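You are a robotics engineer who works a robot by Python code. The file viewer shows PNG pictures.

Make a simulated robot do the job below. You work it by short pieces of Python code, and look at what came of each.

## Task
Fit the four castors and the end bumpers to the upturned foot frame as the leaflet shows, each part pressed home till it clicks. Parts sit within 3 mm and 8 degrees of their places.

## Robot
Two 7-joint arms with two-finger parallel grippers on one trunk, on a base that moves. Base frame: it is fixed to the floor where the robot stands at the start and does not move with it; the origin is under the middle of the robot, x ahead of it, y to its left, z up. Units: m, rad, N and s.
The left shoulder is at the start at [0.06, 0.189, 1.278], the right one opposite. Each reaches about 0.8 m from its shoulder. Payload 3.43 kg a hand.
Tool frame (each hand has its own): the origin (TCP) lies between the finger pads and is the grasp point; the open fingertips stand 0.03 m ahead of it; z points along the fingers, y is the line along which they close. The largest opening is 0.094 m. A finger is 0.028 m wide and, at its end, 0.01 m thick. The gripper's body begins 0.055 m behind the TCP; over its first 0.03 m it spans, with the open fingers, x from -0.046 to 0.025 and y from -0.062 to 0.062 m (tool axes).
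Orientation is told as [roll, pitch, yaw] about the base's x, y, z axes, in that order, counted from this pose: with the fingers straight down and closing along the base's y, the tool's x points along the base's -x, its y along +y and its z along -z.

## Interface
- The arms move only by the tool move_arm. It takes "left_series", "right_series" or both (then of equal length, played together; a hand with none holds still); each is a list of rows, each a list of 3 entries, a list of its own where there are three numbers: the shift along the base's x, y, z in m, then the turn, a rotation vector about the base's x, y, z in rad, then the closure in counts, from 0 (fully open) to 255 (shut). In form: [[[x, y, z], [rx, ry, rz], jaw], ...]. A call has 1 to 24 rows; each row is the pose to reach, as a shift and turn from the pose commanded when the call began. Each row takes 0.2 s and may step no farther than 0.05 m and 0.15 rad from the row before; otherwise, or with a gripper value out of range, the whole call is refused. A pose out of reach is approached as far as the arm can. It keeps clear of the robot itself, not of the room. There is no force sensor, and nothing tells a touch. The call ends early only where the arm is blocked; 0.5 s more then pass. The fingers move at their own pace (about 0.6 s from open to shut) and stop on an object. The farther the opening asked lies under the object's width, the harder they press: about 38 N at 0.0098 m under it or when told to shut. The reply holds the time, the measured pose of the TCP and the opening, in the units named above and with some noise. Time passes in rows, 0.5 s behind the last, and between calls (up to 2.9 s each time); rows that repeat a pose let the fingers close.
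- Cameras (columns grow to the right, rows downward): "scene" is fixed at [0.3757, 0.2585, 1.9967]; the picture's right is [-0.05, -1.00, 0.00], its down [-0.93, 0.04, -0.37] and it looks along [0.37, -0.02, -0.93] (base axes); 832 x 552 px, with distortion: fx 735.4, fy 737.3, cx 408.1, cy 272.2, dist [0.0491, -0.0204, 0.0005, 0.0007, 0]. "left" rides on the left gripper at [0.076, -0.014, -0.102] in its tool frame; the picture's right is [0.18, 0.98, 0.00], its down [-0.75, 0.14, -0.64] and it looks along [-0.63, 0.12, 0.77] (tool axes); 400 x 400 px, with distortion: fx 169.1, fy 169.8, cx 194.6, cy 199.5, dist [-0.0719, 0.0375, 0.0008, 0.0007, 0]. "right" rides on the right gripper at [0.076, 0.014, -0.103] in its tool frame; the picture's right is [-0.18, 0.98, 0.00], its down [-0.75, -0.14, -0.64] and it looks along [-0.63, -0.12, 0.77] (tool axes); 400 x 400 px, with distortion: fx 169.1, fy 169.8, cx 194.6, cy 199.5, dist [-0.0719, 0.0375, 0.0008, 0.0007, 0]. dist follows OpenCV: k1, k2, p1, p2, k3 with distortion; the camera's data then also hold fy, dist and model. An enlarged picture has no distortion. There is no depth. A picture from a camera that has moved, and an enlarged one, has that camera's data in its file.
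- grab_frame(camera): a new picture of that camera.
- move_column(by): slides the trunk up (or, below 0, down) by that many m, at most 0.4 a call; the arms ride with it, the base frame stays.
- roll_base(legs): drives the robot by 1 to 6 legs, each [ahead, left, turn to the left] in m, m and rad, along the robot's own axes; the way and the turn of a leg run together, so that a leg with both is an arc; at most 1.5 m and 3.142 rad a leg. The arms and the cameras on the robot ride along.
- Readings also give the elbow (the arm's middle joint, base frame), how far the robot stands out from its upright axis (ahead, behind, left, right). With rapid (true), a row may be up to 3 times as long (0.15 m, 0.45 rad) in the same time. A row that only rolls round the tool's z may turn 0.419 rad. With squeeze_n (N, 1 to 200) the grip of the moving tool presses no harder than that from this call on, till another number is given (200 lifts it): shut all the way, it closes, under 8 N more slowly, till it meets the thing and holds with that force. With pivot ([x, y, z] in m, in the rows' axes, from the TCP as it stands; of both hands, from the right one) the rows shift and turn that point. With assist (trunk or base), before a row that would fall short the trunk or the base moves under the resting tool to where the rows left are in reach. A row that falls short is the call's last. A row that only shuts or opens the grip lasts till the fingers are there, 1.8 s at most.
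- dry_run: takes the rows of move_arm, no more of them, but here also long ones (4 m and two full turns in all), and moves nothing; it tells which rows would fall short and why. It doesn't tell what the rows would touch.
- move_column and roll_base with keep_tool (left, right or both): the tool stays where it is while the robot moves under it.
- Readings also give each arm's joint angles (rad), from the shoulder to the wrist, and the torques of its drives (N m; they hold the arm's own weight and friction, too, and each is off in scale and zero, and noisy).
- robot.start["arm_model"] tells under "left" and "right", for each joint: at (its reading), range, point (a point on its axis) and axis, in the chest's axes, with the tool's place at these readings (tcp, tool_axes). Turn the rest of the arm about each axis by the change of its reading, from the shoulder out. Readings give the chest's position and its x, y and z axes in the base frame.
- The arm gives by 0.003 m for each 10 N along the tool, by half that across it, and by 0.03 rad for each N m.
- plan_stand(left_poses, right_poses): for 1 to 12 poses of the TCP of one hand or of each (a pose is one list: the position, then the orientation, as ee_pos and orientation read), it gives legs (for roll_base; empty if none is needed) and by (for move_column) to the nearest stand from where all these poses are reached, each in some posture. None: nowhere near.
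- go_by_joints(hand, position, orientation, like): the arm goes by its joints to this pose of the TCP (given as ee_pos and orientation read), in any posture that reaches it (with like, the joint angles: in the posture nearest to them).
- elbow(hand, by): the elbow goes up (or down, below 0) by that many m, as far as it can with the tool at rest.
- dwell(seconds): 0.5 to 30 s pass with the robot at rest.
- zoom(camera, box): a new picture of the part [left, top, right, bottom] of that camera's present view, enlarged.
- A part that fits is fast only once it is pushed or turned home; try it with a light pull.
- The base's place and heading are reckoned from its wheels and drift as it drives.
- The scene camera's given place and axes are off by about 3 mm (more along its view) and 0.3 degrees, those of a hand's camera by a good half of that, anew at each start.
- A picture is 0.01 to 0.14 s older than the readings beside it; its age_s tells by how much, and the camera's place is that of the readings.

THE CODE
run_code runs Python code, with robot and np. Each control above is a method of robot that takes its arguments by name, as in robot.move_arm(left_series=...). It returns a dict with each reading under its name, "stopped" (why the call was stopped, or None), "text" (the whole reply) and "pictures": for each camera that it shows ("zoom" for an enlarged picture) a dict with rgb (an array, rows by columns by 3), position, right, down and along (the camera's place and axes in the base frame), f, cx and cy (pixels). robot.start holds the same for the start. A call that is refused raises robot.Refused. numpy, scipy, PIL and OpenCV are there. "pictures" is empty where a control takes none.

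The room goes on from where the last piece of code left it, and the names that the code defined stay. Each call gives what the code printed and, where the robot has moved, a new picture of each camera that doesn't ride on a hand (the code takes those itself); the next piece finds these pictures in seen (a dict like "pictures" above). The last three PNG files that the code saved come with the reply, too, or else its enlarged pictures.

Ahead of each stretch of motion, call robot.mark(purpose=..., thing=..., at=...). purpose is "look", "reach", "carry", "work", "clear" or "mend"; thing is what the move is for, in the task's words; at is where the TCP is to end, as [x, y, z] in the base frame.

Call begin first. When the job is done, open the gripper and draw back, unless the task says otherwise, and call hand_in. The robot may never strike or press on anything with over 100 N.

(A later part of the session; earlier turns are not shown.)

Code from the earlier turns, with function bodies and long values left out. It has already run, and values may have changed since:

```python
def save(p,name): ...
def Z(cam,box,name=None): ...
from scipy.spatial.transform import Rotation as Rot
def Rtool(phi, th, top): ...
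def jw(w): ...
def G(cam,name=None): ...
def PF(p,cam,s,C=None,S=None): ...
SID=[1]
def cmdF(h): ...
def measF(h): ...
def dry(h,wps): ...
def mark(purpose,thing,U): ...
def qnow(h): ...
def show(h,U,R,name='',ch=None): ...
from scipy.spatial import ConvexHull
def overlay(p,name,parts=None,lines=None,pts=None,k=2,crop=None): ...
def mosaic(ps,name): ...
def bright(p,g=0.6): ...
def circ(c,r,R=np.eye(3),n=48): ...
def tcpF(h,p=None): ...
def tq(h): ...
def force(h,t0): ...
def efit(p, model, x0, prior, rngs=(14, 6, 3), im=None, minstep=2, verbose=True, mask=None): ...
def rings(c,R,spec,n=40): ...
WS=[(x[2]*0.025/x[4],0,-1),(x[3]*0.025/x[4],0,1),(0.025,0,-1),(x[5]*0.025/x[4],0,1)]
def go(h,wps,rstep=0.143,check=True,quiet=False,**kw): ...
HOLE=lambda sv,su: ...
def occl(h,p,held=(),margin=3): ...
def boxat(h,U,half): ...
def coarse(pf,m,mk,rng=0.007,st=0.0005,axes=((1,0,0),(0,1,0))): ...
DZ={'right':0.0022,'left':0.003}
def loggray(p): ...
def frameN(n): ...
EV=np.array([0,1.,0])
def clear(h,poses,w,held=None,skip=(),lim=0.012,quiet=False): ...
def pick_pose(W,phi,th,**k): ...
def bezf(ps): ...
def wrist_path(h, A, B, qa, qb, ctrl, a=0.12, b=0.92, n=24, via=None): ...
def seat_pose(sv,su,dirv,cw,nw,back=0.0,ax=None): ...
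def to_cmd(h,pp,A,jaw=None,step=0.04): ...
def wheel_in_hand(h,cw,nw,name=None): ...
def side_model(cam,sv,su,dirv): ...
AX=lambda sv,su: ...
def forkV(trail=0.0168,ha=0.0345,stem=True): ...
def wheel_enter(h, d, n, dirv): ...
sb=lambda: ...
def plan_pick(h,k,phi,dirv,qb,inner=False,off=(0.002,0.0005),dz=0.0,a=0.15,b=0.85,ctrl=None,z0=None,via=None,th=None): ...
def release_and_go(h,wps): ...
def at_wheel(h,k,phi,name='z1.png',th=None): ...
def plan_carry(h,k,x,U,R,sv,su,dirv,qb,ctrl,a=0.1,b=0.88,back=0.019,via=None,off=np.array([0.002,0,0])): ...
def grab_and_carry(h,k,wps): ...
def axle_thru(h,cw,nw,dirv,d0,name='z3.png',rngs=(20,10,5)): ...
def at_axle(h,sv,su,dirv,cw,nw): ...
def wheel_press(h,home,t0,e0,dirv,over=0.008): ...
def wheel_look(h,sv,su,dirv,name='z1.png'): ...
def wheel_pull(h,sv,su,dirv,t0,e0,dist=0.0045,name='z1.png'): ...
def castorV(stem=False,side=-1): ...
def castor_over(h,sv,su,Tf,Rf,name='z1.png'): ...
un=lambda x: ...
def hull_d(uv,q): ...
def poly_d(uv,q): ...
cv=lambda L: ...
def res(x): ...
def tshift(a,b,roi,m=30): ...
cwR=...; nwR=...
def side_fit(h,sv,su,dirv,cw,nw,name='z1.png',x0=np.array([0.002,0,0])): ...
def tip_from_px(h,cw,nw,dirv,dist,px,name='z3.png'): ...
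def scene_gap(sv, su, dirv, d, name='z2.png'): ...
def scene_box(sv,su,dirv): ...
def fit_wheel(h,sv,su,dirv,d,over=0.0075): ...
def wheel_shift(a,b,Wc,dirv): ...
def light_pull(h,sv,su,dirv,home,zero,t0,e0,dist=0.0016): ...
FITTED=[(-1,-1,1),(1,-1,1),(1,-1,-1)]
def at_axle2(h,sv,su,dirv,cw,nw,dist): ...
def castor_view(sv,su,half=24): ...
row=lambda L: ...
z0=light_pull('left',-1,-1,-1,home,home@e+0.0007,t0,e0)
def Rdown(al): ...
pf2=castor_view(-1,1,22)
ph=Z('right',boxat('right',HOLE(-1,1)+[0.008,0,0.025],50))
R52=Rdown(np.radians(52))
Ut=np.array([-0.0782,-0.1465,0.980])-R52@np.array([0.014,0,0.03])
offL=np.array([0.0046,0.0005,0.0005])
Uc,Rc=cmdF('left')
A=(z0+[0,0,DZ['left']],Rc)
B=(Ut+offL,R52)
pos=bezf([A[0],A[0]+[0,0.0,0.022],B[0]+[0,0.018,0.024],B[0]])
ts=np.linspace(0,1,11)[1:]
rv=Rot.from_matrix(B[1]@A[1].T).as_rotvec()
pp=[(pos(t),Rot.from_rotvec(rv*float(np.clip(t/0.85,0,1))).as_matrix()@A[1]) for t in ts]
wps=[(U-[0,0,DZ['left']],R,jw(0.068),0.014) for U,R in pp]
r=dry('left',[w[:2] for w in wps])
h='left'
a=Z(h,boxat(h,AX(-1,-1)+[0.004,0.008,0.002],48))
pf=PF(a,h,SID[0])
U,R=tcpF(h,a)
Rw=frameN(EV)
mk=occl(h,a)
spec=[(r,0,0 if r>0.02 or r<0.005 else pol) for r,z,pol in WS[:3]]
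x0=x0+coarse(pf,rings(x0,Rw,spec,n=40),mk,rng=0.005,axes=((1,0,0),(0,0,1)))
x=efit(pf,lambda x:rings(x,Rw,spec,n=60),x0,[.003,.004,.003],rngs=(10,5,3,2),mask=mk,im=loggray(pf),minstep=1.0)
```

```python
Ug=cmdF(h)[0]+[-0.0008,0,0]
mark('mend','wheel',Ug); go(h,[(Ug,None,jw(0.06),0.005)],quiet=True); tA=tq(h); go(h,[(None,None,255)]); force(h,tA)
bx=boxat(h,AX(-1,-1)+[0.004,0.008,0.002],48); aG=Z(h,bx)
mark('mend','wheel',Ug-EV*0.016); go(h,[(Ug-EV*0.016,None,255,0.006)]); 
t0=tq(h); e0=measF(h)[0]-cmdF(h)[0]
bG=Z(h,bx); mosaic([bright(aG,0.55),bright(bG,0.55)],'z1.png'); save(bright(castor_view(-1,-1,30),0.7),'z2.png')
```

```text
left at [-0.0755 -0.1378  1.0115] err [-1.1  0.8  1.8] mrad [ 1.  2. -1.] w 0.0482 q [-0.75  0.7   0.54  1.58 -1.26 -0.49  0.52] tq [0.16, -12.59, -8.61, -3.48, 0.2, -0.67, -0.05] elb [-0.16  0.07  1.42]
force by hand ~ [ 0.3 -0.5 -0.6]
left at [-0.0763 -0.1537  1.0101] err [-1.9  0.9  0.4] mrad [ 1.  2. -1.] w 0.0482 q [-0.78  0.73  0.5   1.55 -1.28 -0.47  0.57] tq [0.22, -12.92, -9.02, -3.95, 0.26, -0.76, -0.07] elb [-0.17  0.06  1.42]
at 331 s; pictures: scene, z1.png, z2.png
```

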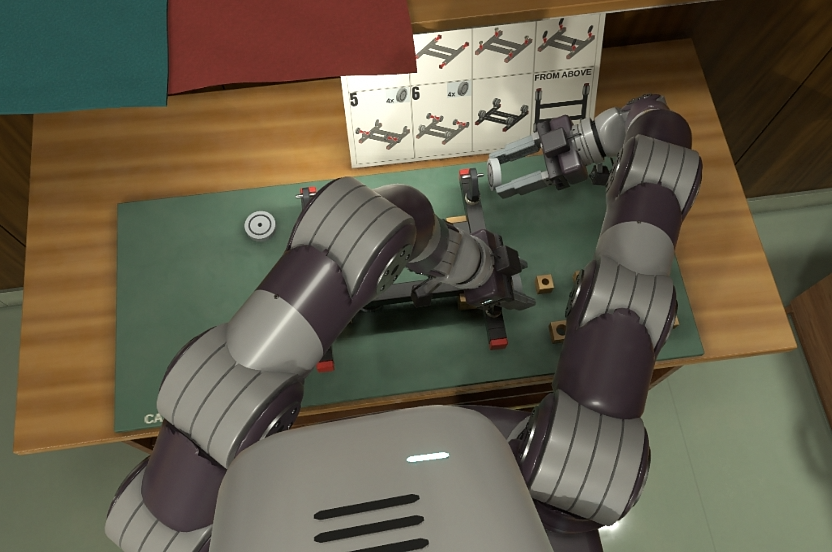

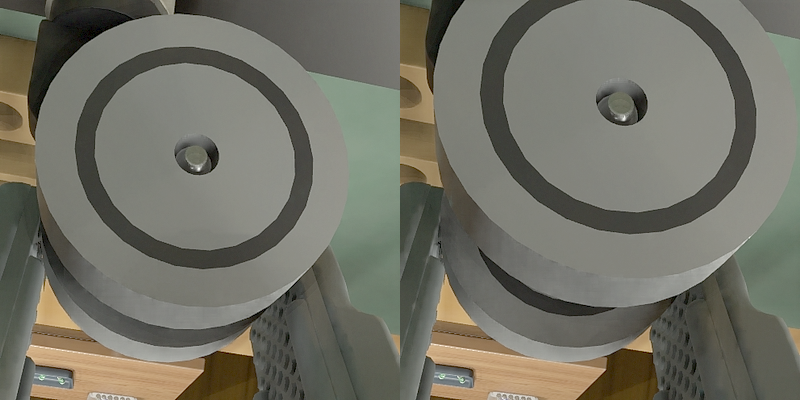

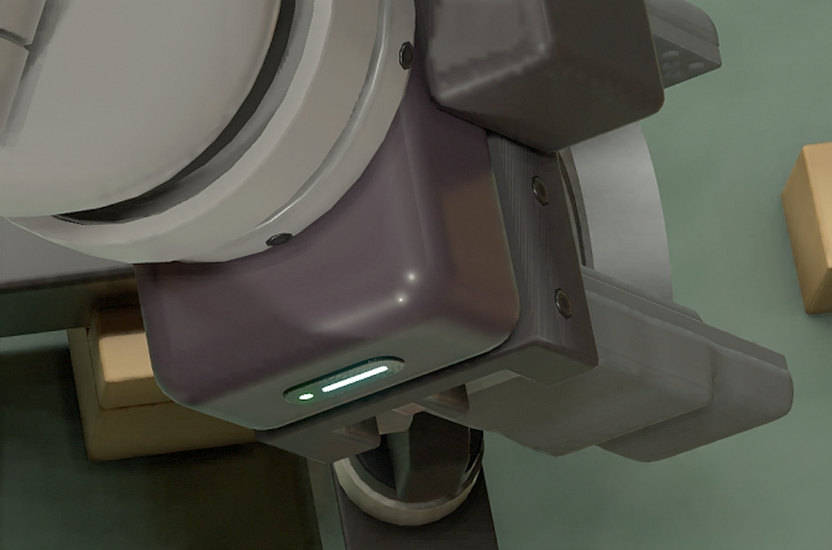

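```python
def inner_rel(a,rel0,h='left'):
    pf=PF(a,h,SID[0]); U,R=tcpF(h,a); Rw=frameN(EV); mk=occl(h,a); x0=U+rel0
    x0=x0+coarse(pf,rings(x0,Rw,spec,n=40),mk,rng=0.004,axes=((1,0,0),(0,0,1)))
    x=efit(pf,lambda x:rings(x,Rw,spec,n=60),x0,[.003,.004,.003],rngs=(10,5,3,2),mask=mk,im=loggray(pf),minstep=1.0)
    return R52@R.T@(x-U)
rG=inner_rel(aG,np.array([0,0.026,-0.025])); rC=inner_rel(bG,np.array([0,0.042,-0.024])); print(np.round(rG*1000,2),np.round(rC*1000,2))
```

```text
efit d [0.03 0.2  0.02] n 159 / 180 med px 0.30
efit d [-0.19 -0.08 -0.26] n 133 / 180 med px 0.34
[ -0.42  26.19 -24.98] [ -0.13  41.86 -23.87]
at 331 s; pictures: none, as the robot has not moved
```

```python
home=Ug+[0.0002,0.0025,0.0011]; e=EV
mark('work','wheel',home)
go(h,[(home-e*0.015,None,255,0.005),(home-e*0.006,None,255,0.005)]); F=force(h,t0)
c1=Z(h,bx); r1=inner_rel(c1,np.array([0,0.030,-0.025])); print(np.round(r1*1000,2))
assert r1[1]<0.0325
t0=tq(h); e0=measF(h)[0]-cmdF(h)[0]; cc=cmdF(h)[0]
go(h,[(home-e*0.001,None,255,0.005),(home+e*0.0055,None,255,0.003)]); F=force(h,t0); print('lag',np.round((measF(h)[0]-cmdF(h)[0]-e0)*1000,1))
c2=Z(h,bx); r2=inner_rel(c2,np.array([0,0.024,-0.025])); print(np.round(r2*1000,2))
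mosaic([bright(aG,0.55),bright(c2,0.55)],'z1.png'); save(bright(castor_view(-1,-1,30),0.7),'z2.png')
```

```text
left at [-0.0768 -0.1411  1.0126] err [-2.6  1.   1.8] mrad [ 1.  2. -1.] w 0.0482 q [-0.76  0.7   0.53  1.58 -1.27 -0.49  0.53] tq [0.04, -12.35, -9.1, -3.36, 0.13, -0.6, -0.02] elb [-0.17  0.07  1.42]
force by hand ~ [-0.6  0.9 -0.3]
efit d [-0.11 -0.47 -0.46] n 157 / 180 med px 0.34
[ -0.04  29.54 -25.46]
left at [-0.0769 -0.1337  1.0118] err [-2.7 -3.1  1. ] mrad [-4.  1. -2.] w 0.0482 q [-0.74  0.68  0.55  1.59 -1.25 -0.51  0.5 ] tq [4.12, -11.85, -8.08, -1.95, 0.07, 0.91, -0.04] elb [-0.16  0.07  1.42]
force by hand ~ [3.2 9.9 1.7]
lag [-0.1 -4.1 -0.8]
efit d [-0.16 -1.01 -0.48] n 163 / 180 med px 0.34
[ -0.18  23.12 -25.36]
at 333 s; pictures: scene, z1.png, z2.png
```

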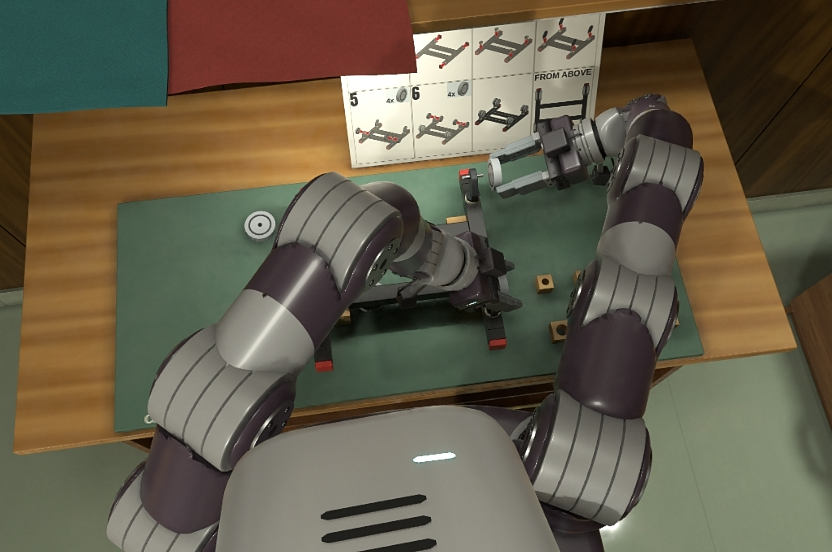

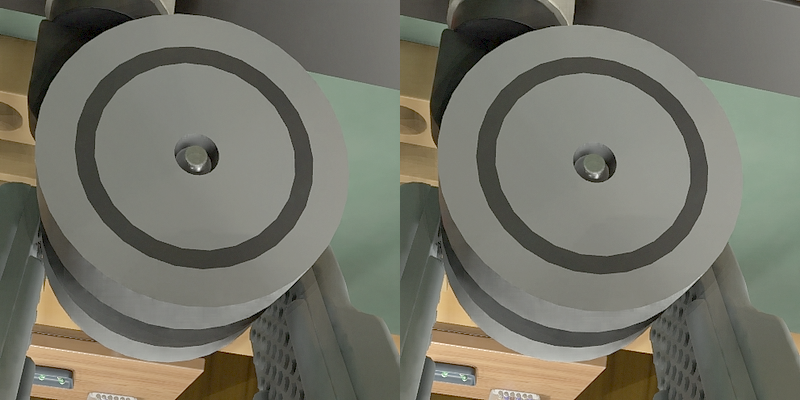

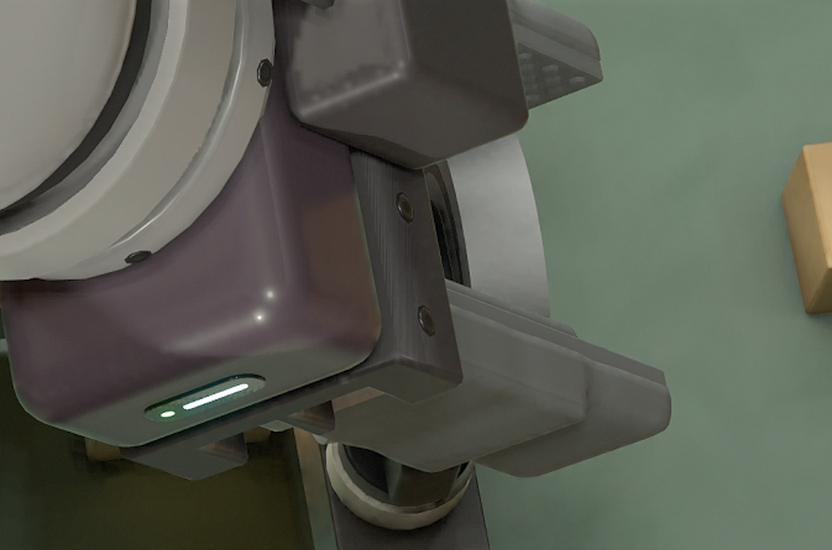

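```python
z0=home+e*0.0013
mark('work','wheel',z0-e*0.0015); go(h,[(z0,None,255,0.005),(z0-e*0.0015,None,255,0.002)]); F=force(h,t0); print('lag',np.round((measF(h)[0]-cmdF(h)[0]-e0)*1000,1))
c3=Z(h,bx); r3=inner_rel(c3,np.array([0,0.024,-0.025])); print(np.round(r3*1000,2))
mosaic([bright(c2,0.55),bright(c3,0.55)],'z1.png'); save(bright(castor_view(-1,-1,30),0.7),'z2.png')
```

```text
left at [-0.0769 -0.1339  1.0118] err [-2.7  2.4  1. ] mrad [ 2.  2. -2.] w 0.0482 q [-0.74  0.69  0.54  1.59 -1.26 -0.5   0.52] tq [0.52, -12.77, -10.18, -4.67, 0.47, -0.54, 0.06] elb [-0.17  0.08  1.42]
force by hand ~ [ 3.  -2.5 -1.1]
lag [-0.   1.4 -0.8]
efit d [ 0.28 -0.71 -0.32] n 162 / 180 med px 0.32
[ -0.17  23.27 -25.34]
at 333 s; pictures: scene, z1.png, z2.png
```

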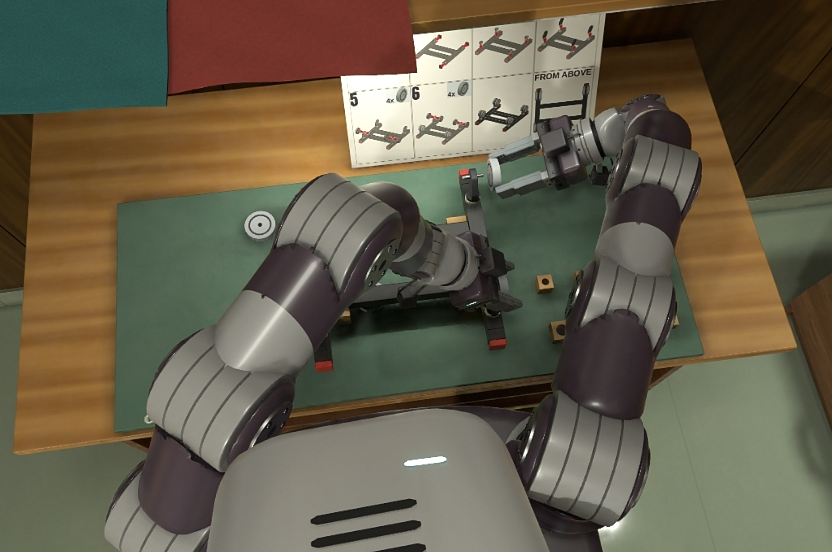

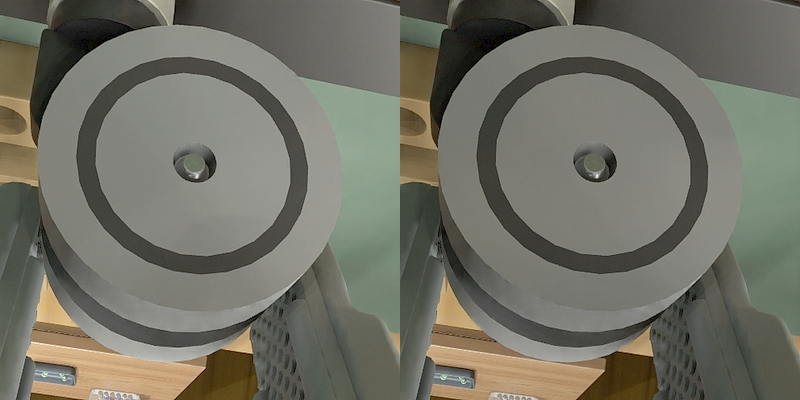

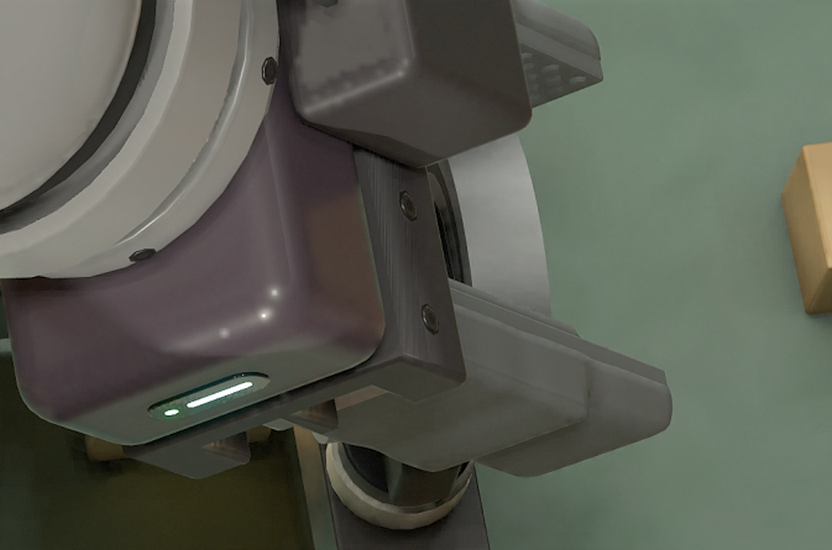

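```python
TH4=np.radians(25.5)
wps=plan_pick('left',4,0.0,1,[-.51,.85,.79,1.06,-1.55,.23,-1.14],off=(0.004,-0.0005),dz=0.0007,z0=z0,th=TH4,a=0.12,b=0.82,
  ctrl=lambda A,B:[A+[0,0.0,0.07],A+[0.03,0.03,0.10],B+[-0.01,-0.01,0.16],B+[0,0,0.06]])
```

```text
q [-0.72  0.6   0.5   1.64 -1.41 -0.49  0.66] -> [-0.52  0.88  0.33  1.5  -1.36  0.22 -1.32]
  clear: fing-fork-1-1 1.9@0, fing-mat 4.2@22, body-axle11 4.7@22, fing-W4 6.0@22, fing-F-1-11 6.4@0, body-bar1 12.7@22, fing-F-1-1-1 13.3@0
left dry: every row is in reach
at 333 s; pictures: scene
```

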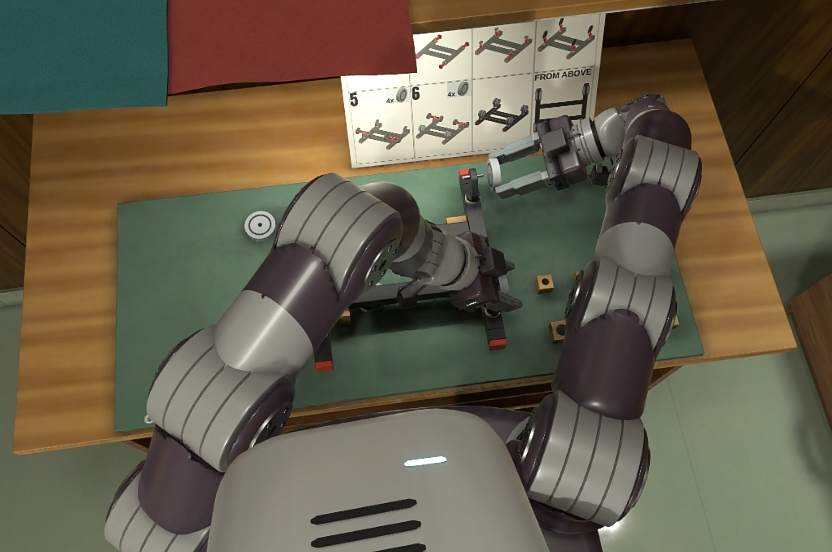

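```python
for ph in (8,15):
    print(ph); wps=plan_pick('left',4,np.radians(ph),1,[-.51,.85,.79,1.06,-1.55,.23,-1.14],off=(0.004,-0.0005),dz=0.0007,z0=z0,th=np.radians(26.5),a=0.12,b=0.82,
      ctrl=lambda A,B:[A+[0,0.0,0.07],A+[0.03,0.03,0.10],B+[-0.01,-0.01,0.16],B+[0,0,0.06]])
```

```text
8
  q [-0.72  0.6   0.5   1.64 -1.41 -0.49  0.66] -> [-0.55  0.93  0.24  1.53 -1.33  0.29 -1.19]
  clear: fing-fork-1-1 1.9@0, fing-mat 4.2@22, fing-W4 6.0@22, fing-F-1-11 6.4@0, fing-stop11 8.7@22, body-bar1 11.5@22, body-axle11 11.8@22, fing-F-1-1-1 13.3@0
left dry: every row is in reach
15
  q [-0.72  0.6   0.5   1.64 -1.41 -0.49  0.66] -> [-0.57  0.88  0.38  1.39 -1.13  0.37 -1.27]
  clear: fing-fork-1-1 1.9@0, fing-mat 4.2@22, fing-stop11 5.6@22, fing-W4 6.0@22, fing-F-1-11 6.4@0, body-bar1 11.5@22, fing-block1 13.0@22, fing-F-1-1-1 13.3@0
left dry: every row is in reach
at 333 s; pictures: scene
```

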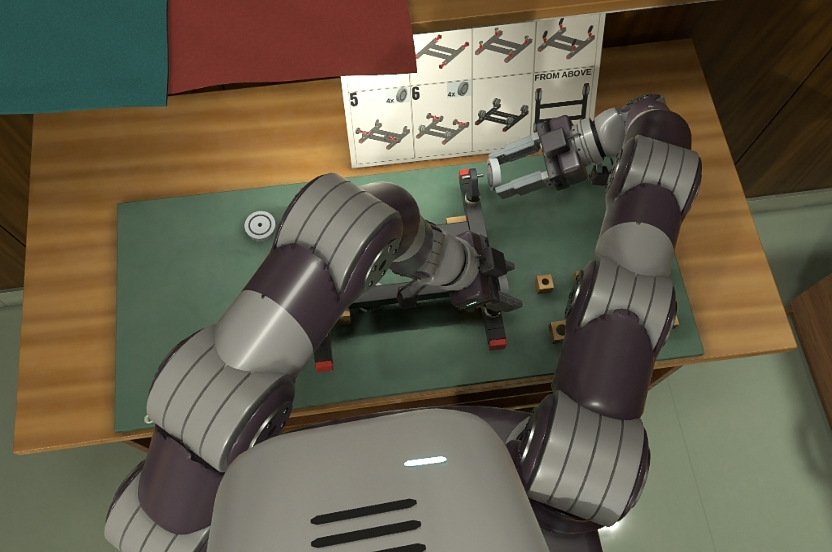

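```python
PH4=np.radians(7); TH4=np.radians(26.5)
wps=plan_pick('left',4,PH4,1,[-.51,.85,.79,1.06,-1.55,.23,-1.14],off=(0.004,-0.0005),dz=0.0012,z0=z0,th=TH4,a=0.12,b=0.82,
      ctrl=lambda A,B:[A+[0,0.0,0.07],A+[0.03,0.03,0.10],B+[-0.01,-0.01,0.16],B+[0,0,0.06]])
mark('clear','wheel',z0); go('left',[(z0,None,255,0.005)],quiet=True)
release_and_go('left',wps)
x,U,R,dg=at_wheel('left',4,PH4,th=TH4)
mosaic([bright(castor_view(-1,-1,24),0.7),bright(castor_view(1,-1,24),0.7)],'z2.png')
```

```text
q [-0.72  0.6   0.5   1.64 -1.41 -0.49  0.66] -> [-0.55  0.92  0.26  1.52 -1.34  0.28 -1.2 ]
  clear: fing-fork-1-1 1.9@0, fing-mat 4.7@22, fing-W4 6.0@22, fing-F-1-11 6.4@0, fing-stop11 9.6@22, body-axle11 10.8@22, body-bar1 12.0@22, fing-F-1-1-1 13.3@0
left dry: every row is in reach
left at [0.1132 0.0479 0.9261] err [-0.5  2.8  0.8] mrad [ 1.  2. -2.] w 0.062 q [-0.52  1.26 -0.09  1.62 -1.7   0.27 -0.85] tq [0.11, -15.08, -8.46, -3.6, -0.14, 0.33, -0.02] elb [-0.09  0.1   1.36]
efit d [0.5  0.11 1.2 ] n 240 / 240 med px 0.33
wheel [0.1168 0.0464 0.9057] tcp [0.1132 0.0459 0.9285]
to go mm (tool-azimuth axes) [-2.1  0.  -0.4] rot [-0. -5. -1.]
at 338 s; pictures: scene, z1.png, z2.png
```

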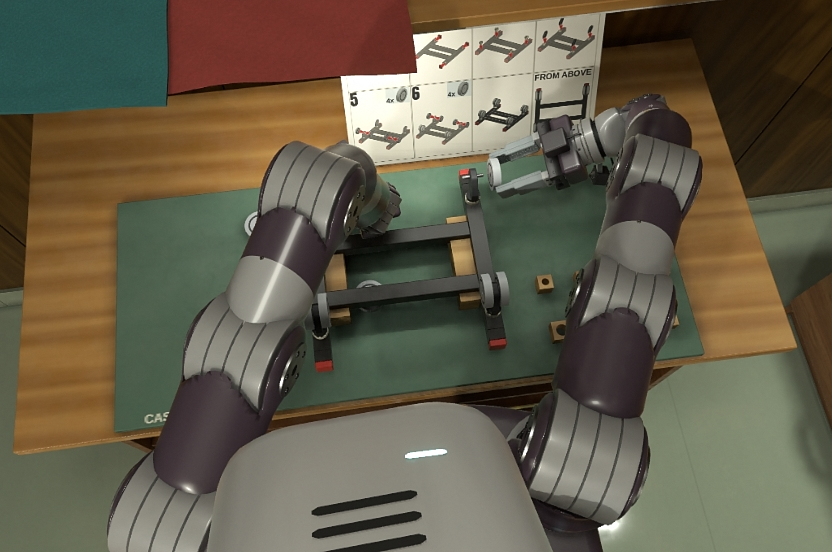

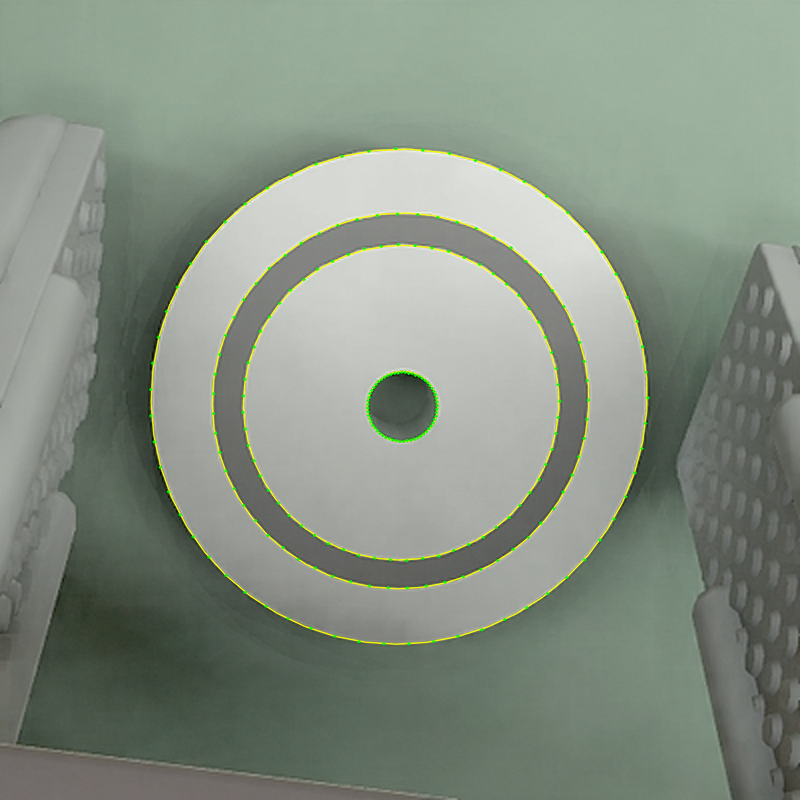

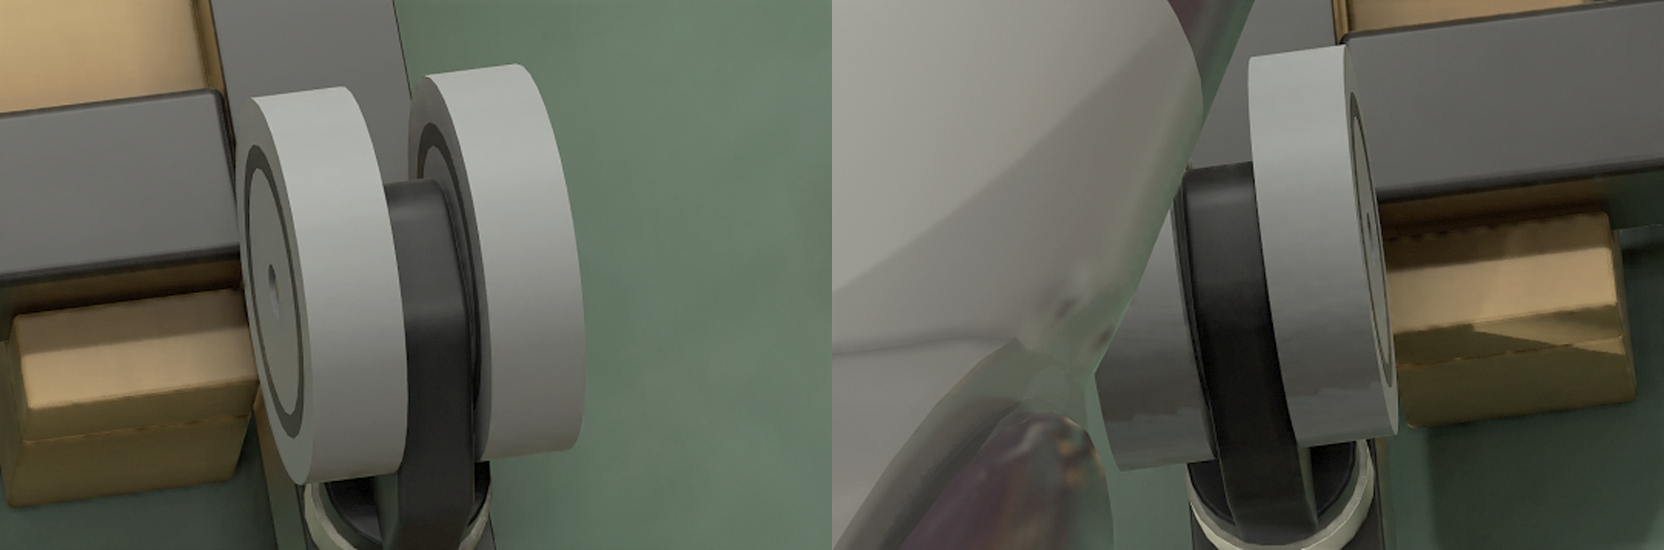

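```python
xL,UL,RL,dgL=x,U,R,dg
cwR,nwR,d,d2,n=at_axle2('right',-1,1,1,cwR,nwR,0.032)
print(cmdF('right')[0])
```

```text
efit d [ 0.14  0.05  0.24 -4.55] n 163 / 180 med px 0.44
efit d [-0.07 -0.36] n 130 / 139 med px 0.35
frame shift [ 2.9  0.  -0.9] axle-wheel [ 0.9 34.   0.1] wheel axis [0.002 1.    0.009]
efit d [-0.09  0.13] n 44 / 90 med px 0.24
axle-wheel through the hole [ 0.79 32.    0.24]
px per mm along v in the scene zoom [-6.9847  0.8258]
[ 0.114  -0.1912  0.9914]
at 338 s; pictures: z1.png, z3.png, z2.png
```

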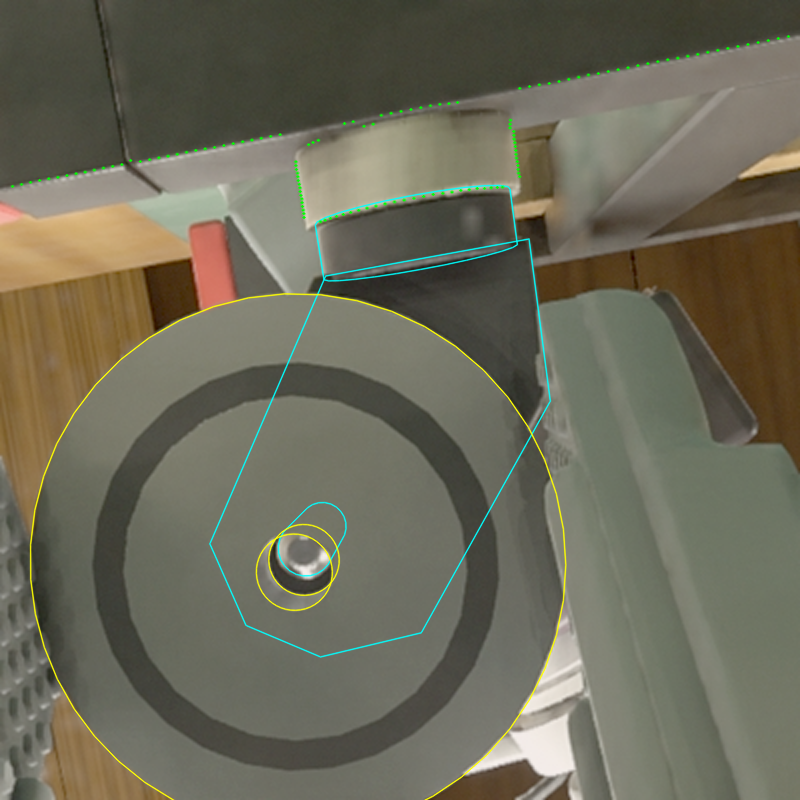

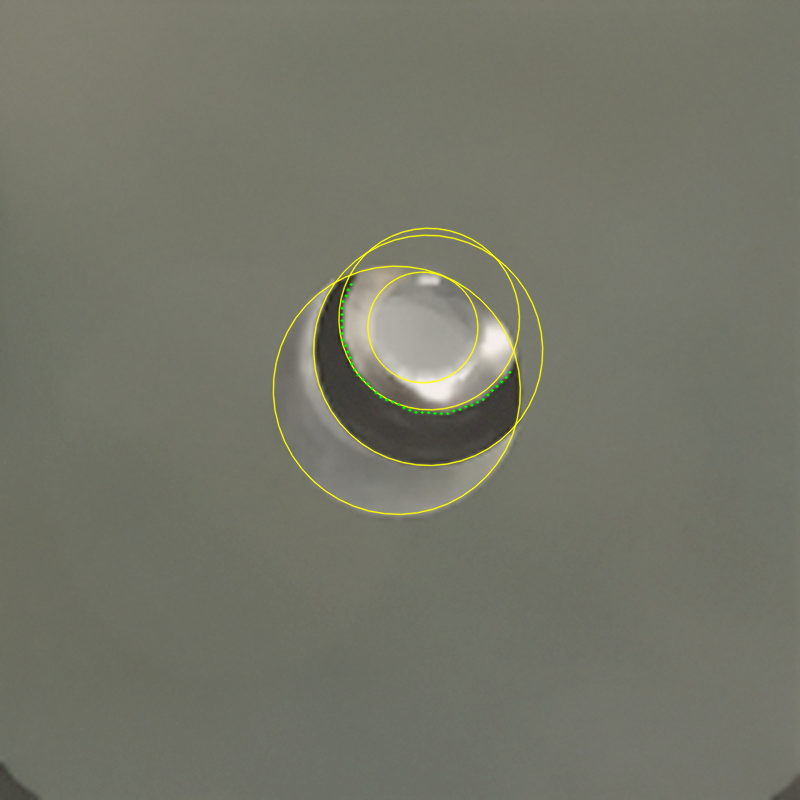

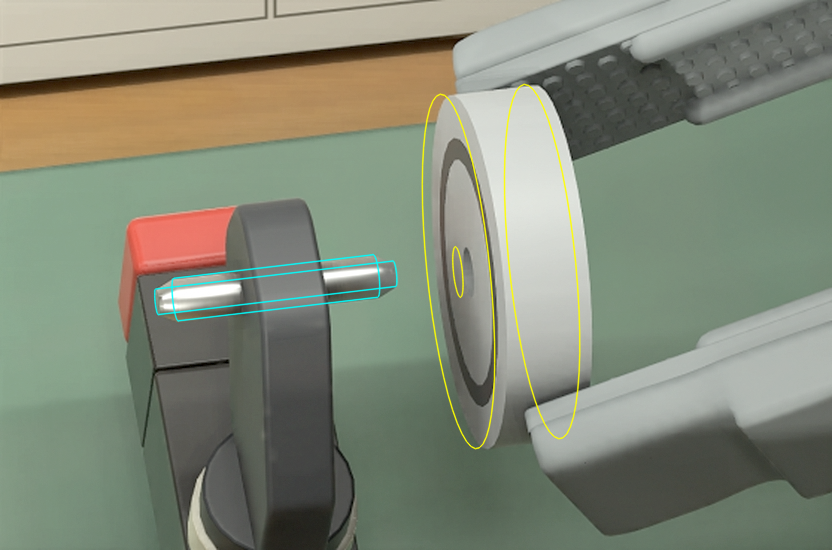

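```python
home,t0,e0,zs,zr=fit_wheel('right',-1,1,1,np.array([0.0008,0.0335,0.0002]),over=0.006)
```

```text
right at [ 0.1141 -0.176   0.9919] err [-0.7 -1.2  0.3] mrad [ 2.  3. -1.] w 0.0487 q [ 0.46  1.56 -0.18  1.06 -2.22 -1.47  0.62] tq [0.37, -17.96, -8.39, -3.51, 0.61, -0.8, -0.06] elb [-0.07 -0.27  1.27]
force by hand ~ [-0.   0.2 -0.1]
lag [-0.3 -0.1  0. ]
right at [ 0.1136 -0.1693  0.9938] err [-1.2 -6.6  2.2] mrad [-2.  2. -5.] w 0.0487 q [ 0.44  1.53 -0.17  1.1  -2.2  -1.44  0.61] tq [-5.54, -17.05, -7.14, -1.64, 1.28, -2.45, 0.02] elb [-0.07 -0.26  1.28]
force by hand ~ [-2.  12.9  2.8]
lag [-0.6 -5.4  1.9]
wheel moved [0.23 6.36 0.  ] zero by scene 0.4 by reading 0.6 (mm past home)
at 341 s; pictures: scene, z1.png, z2.png
```

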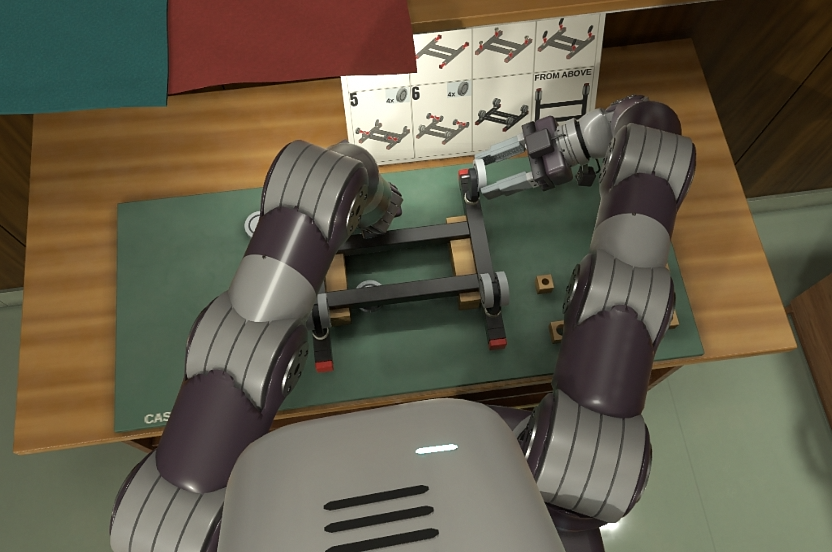

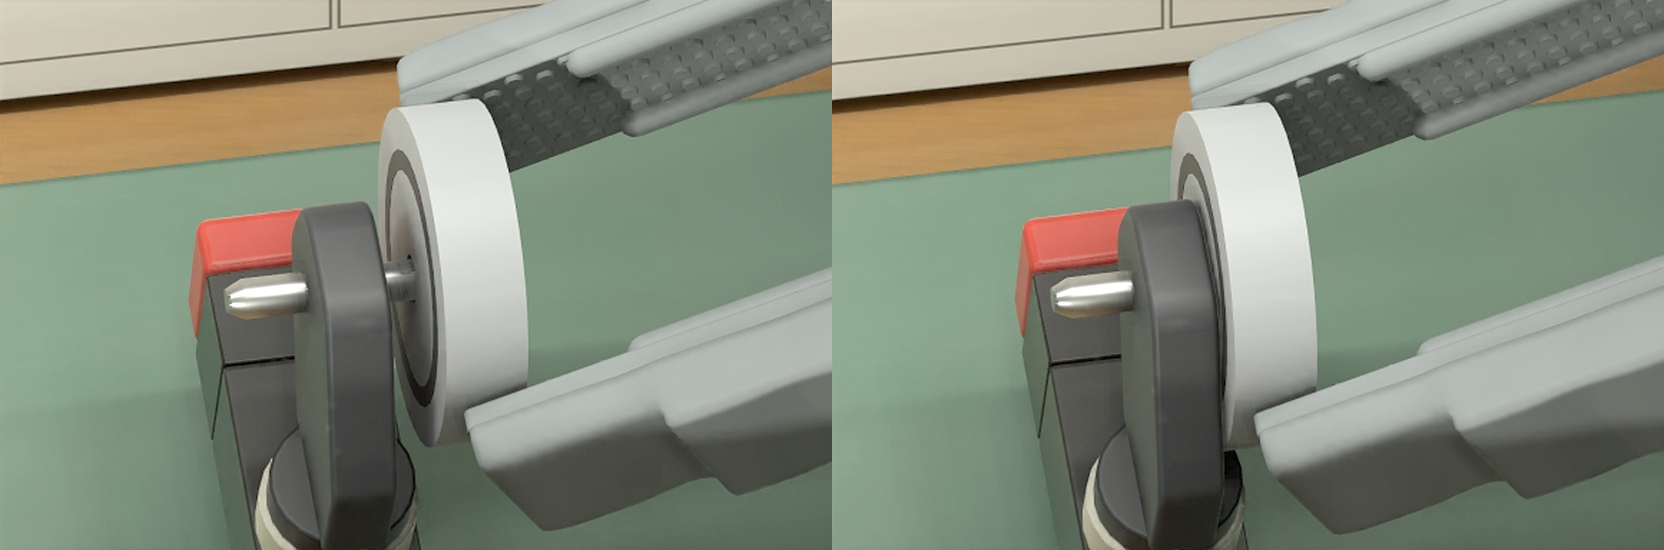

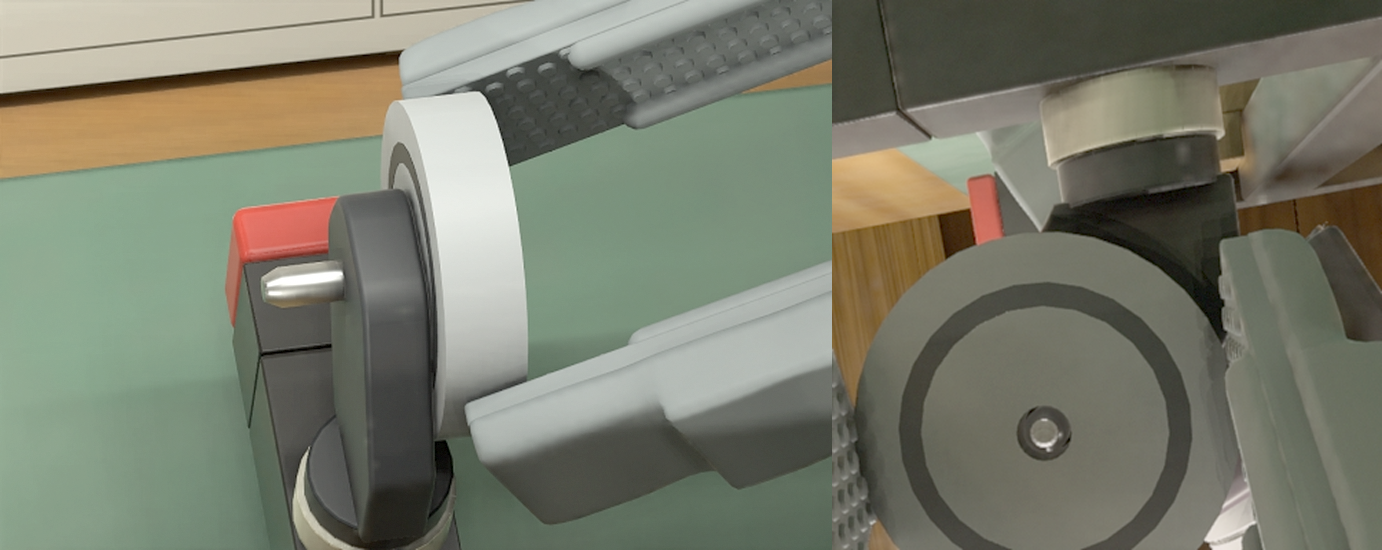

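```python
z0R=light_pull('right',-1,1,1,home,0.5*(zs+zr),t0,e0,dist=0.0014)
```

```text
force by hand ~ [-2.6  0.9  2. ]
lag [-0.6  1.4  1.8] wheel moved [-0.08 -0.09  0.  ] socket shift in hand picture px [-0.17 -0.01]
at 342 s; pictures: scene, z1.png
```

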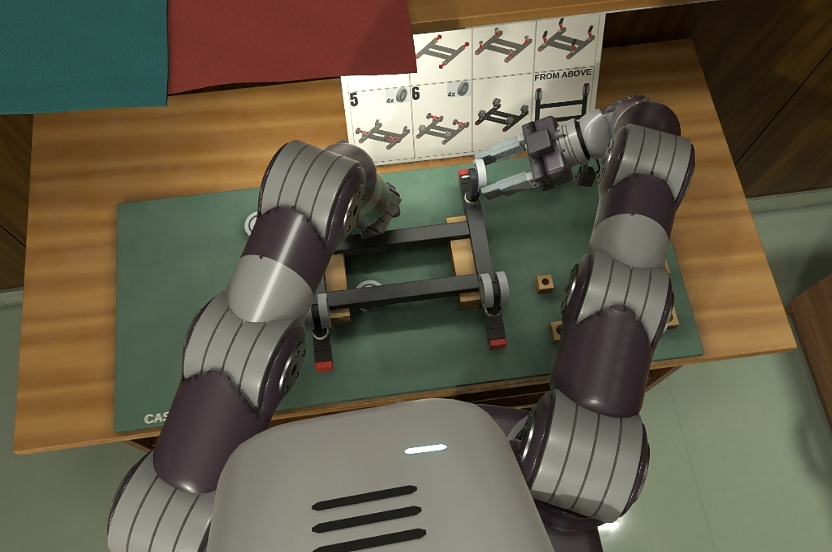

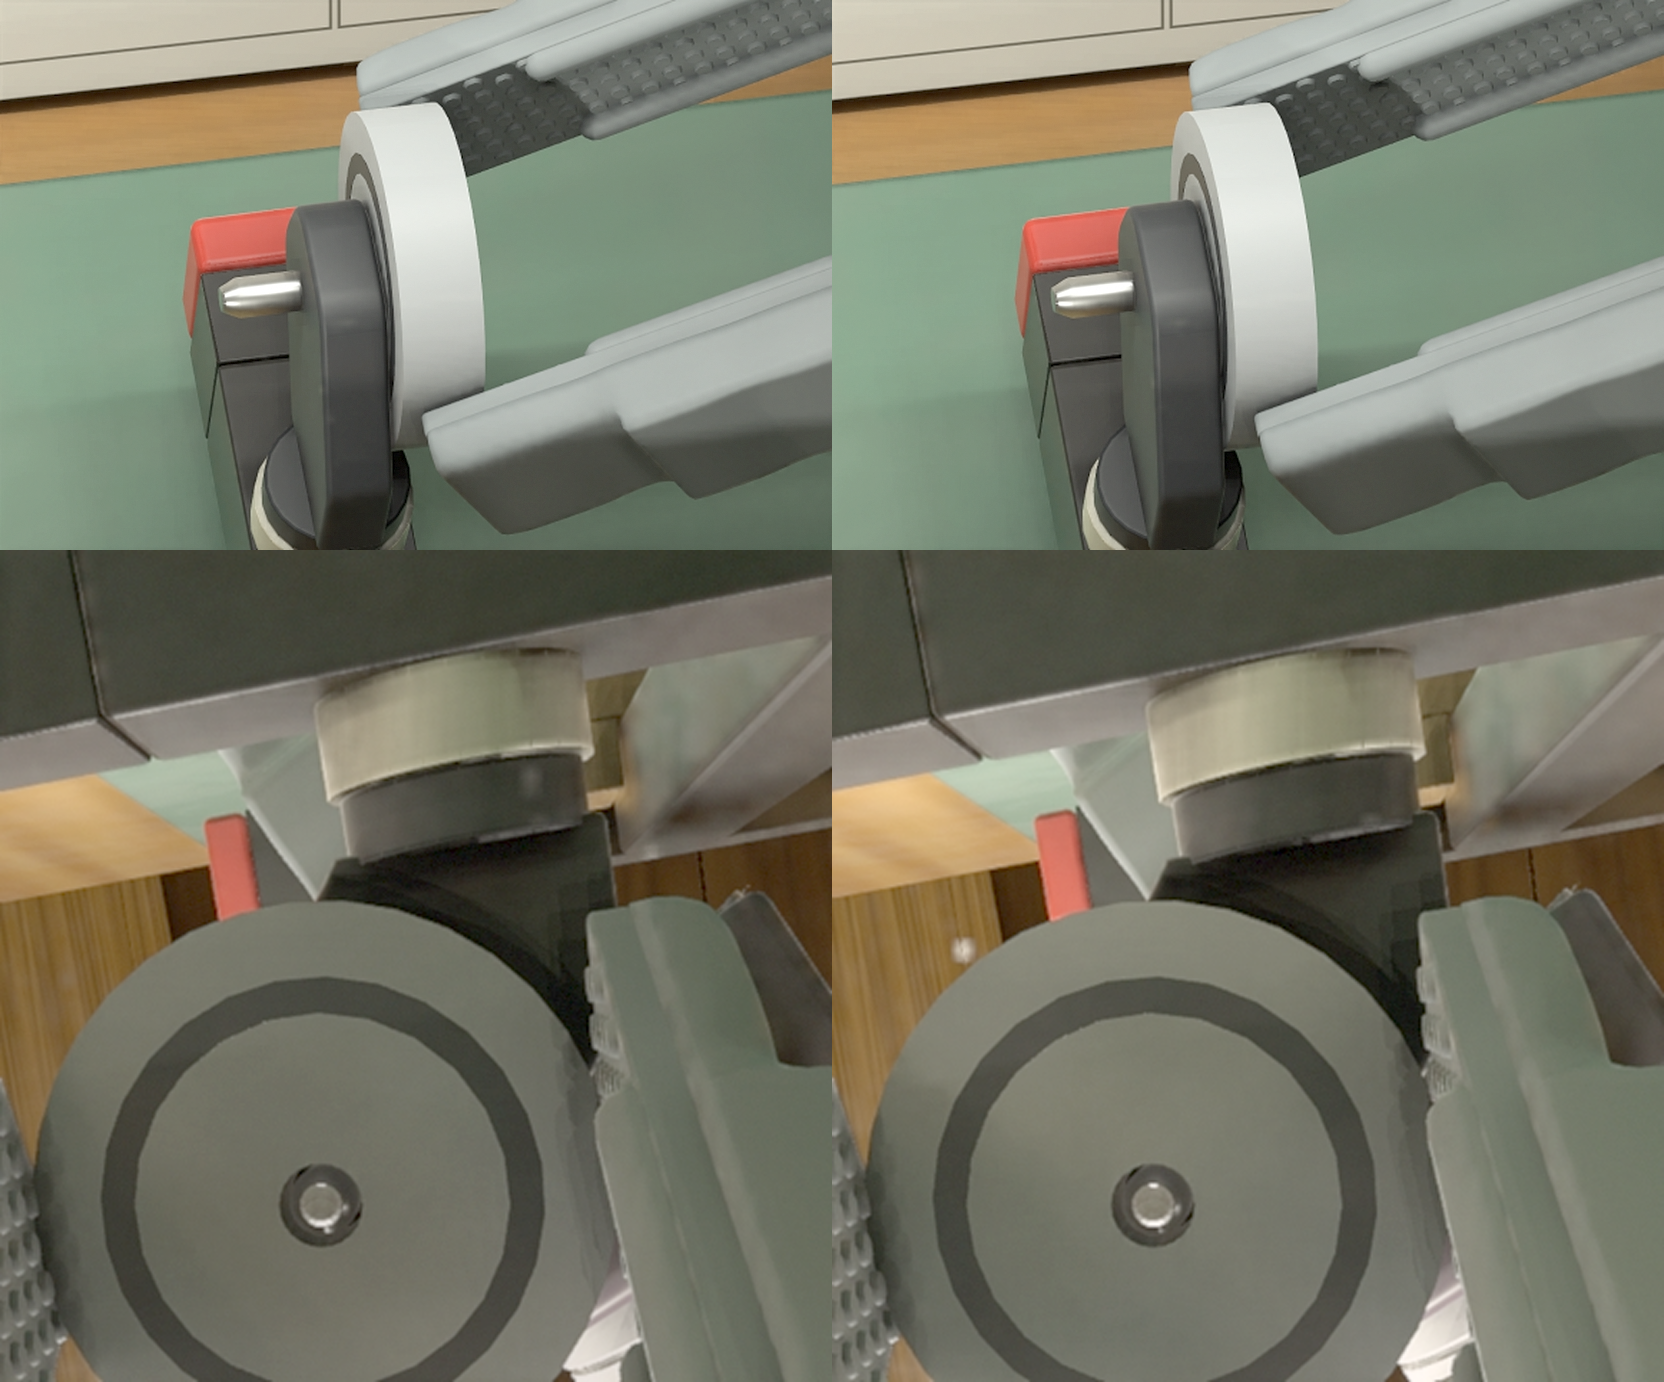

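```python
FITTED.append((-1,1,1))
Rch=Rtool(np.radians(-20),np.radians(-12),True); print(Rch)
Uch=np.array([0.003,0.040,0.926])
show('right',Uch,Rch)
U5,R5=pick_pose(np.array([0.003,0.02,0.9047]),np.radians(-15),np.radians(25)); print(U5); show('right',U5,R5)
U5,R5=pick_pose(np.array([0.003,0.02,0.9047]),np.radians(0),np.radians(25)); print(U5); show('right',U5,R5)
print(qnow('right'))
```

```text
[[ 0.9192 -0.342  -0.1954]
 [-0.3345 -0.9397  0.0711]
 [-0.2079  0.     -0.9781]]
 right 10
    [-0.37  0.62  1.5   0.22  0.17  0.95 -2.53] al 2.35 m 0.00 e 0.0001 0.000
    [-0.37  0.64  1.23  0.63  0.19  0.81 -2.56] al 2.50 m 0.15 e 0.0001 0.000
    [-0.37  0.77  0.84  1.04  0.22  0.66 -2.61] al 2.65 m 0.30 e 0.0001 0.000
    [-0.37  1.11  0.11  1.58  0.28  0.51 -2.67] al 2.80 m 0.33 e 0.0001 0.000
[-0.0017  0.0212  0.9271]
 right 17
    [-0.57  0.27  1.6   0.88 -1.32  0.33 -1.06] al 2.75 m 0.06 e 0.0001 0.000
    [-0.57  0.44  1.25  1.21 -1.76  0.33 -0.59] al 2.90 m 0.41 e 0.0001 0.000
    [-0.57  0.67  0.81  1.56 -2.14  0.38 -0.19] al 3.05 m 0.58 e 0.0001 0.000
    [-0.57  1.13 -0.02  2.09 -2.39  0.48  0.09] al 3.20 m 0.43 e 0.0001 0.000
    [-0.57  0.27  1.6   0.88  1.83 -0.33  2.09] al 2.75 m 0.06 e 0.0002 0.000
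    [-0.57  0.38  1.37  1.1   1.53 -0.32  2.4 ] al 2.85 m 0.29 e 0.0002 0.000
    [-0.57  0.51  1.12  1.32  1.24 -0.34  2.7 ] al 2.95 m 0.30 e 0.0002 0.000
    [-0.57  0.67  0.81  1.56  1.   -0.38  2.96] al 3.05 m 0.05 e 0.0002 0.000
[-0.0018  0.02    0.9271]
 right 15
    [-0.51  0.24  1.6   0.97 -1.78  0.22 -0.89] al 2.80 m 0.06 e 0.0001 0.000
    [-0.51  0.42  1.25  1.28 -2.31  0.29 -0.34] al 2.95 m 0.41 e 0.0001 0.000
    [-0.51  0.66  0.82  1.62 -2.58  0.4  -0.06] al 3.10 m 0.29 e 0.0001 0.000
    [-0.51  1.09  0.03  2.12 -2.72  0.54  0.1 ] al 3.25 m 0.14 e 0.0001 0.000
    [-0.51  0.24  1.6   0.97  1.36 -0.22  2.26] al 2.80 m 0.06 e 0.0002 0.000
    [-0.51  0.29  1.49  1.07  1.15 -0.23  2.47] al 2.85 m 0.17 e 0.0002 0.000
    [-0.51  0.35  1.37  1.18  0.98 -0.26  2.65] al 2.90 m 0.29 e 0.0002 0.000
    [-0.51  0.42  1.25  1.28  0.83 -0.29  2.8 ] al 2.95 m 0.20 e 0.0002 0.000
    [-0.51  0.49  1.12  1.39  0.72 -0.32  2.91] al 3.00 m 0.09 e 0.0002 0.000
[ 0.449  1.543 -0.168  1.084 -2.206 -1.45   0.609]
at 342 s; pictures: none, as the robot has not moved
```

```python
for ph,th in ((160,12),(160,25),(180,25),(200,25)):
    U5,R5=pick_pose(np.array([-0.003,0.025,0.9047]),np.radians(ph),np.radians(th)); print(ph,th,U5); show('right',U5,R5)
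print('left')
for ph,th in ((160,25),(180,25),(-20,-12),(0,25)):
    U5,R5=pick_pose(np.array([-0.003,0.025,0.9047]),np.radians(ph),np.radians(th)); print(ph,th,U5); show('left',U5,R5)
```

```text
160 12 [-0.0054  0.0259  0.9264]
 right 12
    [-0.34  0.56  1.61  0.18  0.16  0.96  0.59] al 2.35 m 0.00 e 0.0001 0.000
    [-0.34  0.57  1.34  0.58  0.18  0.81  0.56] al 2.50 m 0.15 e 0.0001 0.000
    [-0.34  0.69  0.98  0.98  0.21  0.66  0.52] al 2.65 m 0.30 e 0.0001 0.000
    [-0.34  0.93  0.43  1.44  0.27  0.52  0.45] al 2.80 m 0.44 e 0.0001 0.000
    [-0.34  1.12  0.05  1.68 -2.85 -0.47 -2.72] al 2.85 m 0.01 e 0.0002 0.000
160 25 [0.0015 0.0234 0.9271]
 right 9
    [-0.27  0.94  0.68  0.98  0.31  0.93  0.39] al 2.60 m 0.03 e 0.0001 0.000
    [-0.27  1.02  0.49  1.14  0.32  0.88  0.37] al 2.65 m 0.08 e 0.0001 0.000
    [-0.27  1.14  0.21  1.35  0.34  0.83  0.35] al 2.70 m 0.13 e 0.0001 0.000
    [-0.27  0.82  1.08  0.54 -2.86 -1.07 -2.7 ] al 2.45 m 0.00 e 0.0002 0.000
    [-0.27  0.88  0.84  0.83 -2.84 -0.97 -2.74] al 2.55 m 0.02 e 0.0002 0.000
    [-0.27  1.02  0.49  1.14 -2.82 -0.88 -2.77] al 2.65 m 0.04 e 0.0002 0.000
180 25 [0.0018 0.025  0.9271]
 right 1
    [-0.33  1.2   0.15  1.3   0.17  0.91  0.2 ] al 2.65 m 0.05 e 0.0001 0.000
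200 25 [0.0015 0.0266 0.9271]
 right 0
left
160 25 [0.0015 0.0234 0.9271]
 left 0
180 25 [0.0018 0.025  0.9271]
 left 0
-20 -12 [0.011  0.0199 0.9207]
 left 5
    [-0.54  0.89  0.98  0.53  0.05  0.94 -2.99] al 2.40 m 0.01 e 0.0004 0.000
    [-0.54  0.91  0.86  0.68  0.05  0.9  -2.99] al 2.45 m 0.01 e 0.0004 0.000
    [-0.54  0.95  0.72  0.82  0.05  0.85 -2.99] al 2.50 m 0.01 e 0.0004 0.000
    [-0.54  1.02  0.55  0.98  0.06  0.8  -3.  ] al 2.55 m 0.01 e 0.0004 0.000
    [-0.54  1.11  0.32  1.17  0.06  0.75 -3.  ] al 2.60 m 0.00 e 0.0004 0.000
0 25 [-0.0078  0.025   0.9271]
 left 19
    [-0.71  0.33  1.63  0.69 -1.09  0.31 -1.41] al 2.65 m 0.03 e 0.0004 0.000
    [-0.71  0.46  1.3   1.05 -1.58  0.28 -0.9 ] al 2.80 m 0.36 e 0.0004 0.000
    [-0.71  0.67  0.87  1.41 -2.06  0.32 -0.4 ] al 2.95 m 0.64 e 0.0004 0.000
    [-0.71  1.04  0.17  1.9  -2.38  0.41 -0.06] al 3.10 m 0.49 e 0.0004 0.000
    [-0.71  0.33  1.63  0.69  2.05 -0.31  1.73] al 2.65 m 0.03 e 0.0004 0.000
    [-0.71  0.46  1.3   1.05  1.56 -0.28  2.24] al 2.80 m 0.36 e 0.0004 0.000
    [-0.71  0.67  0.87  1.41  1.08 -0.32  2.74] al 2.95 m 0.26 e 0.0004 0.000
at 342 s; pictures: none, as the robot has not moved
```

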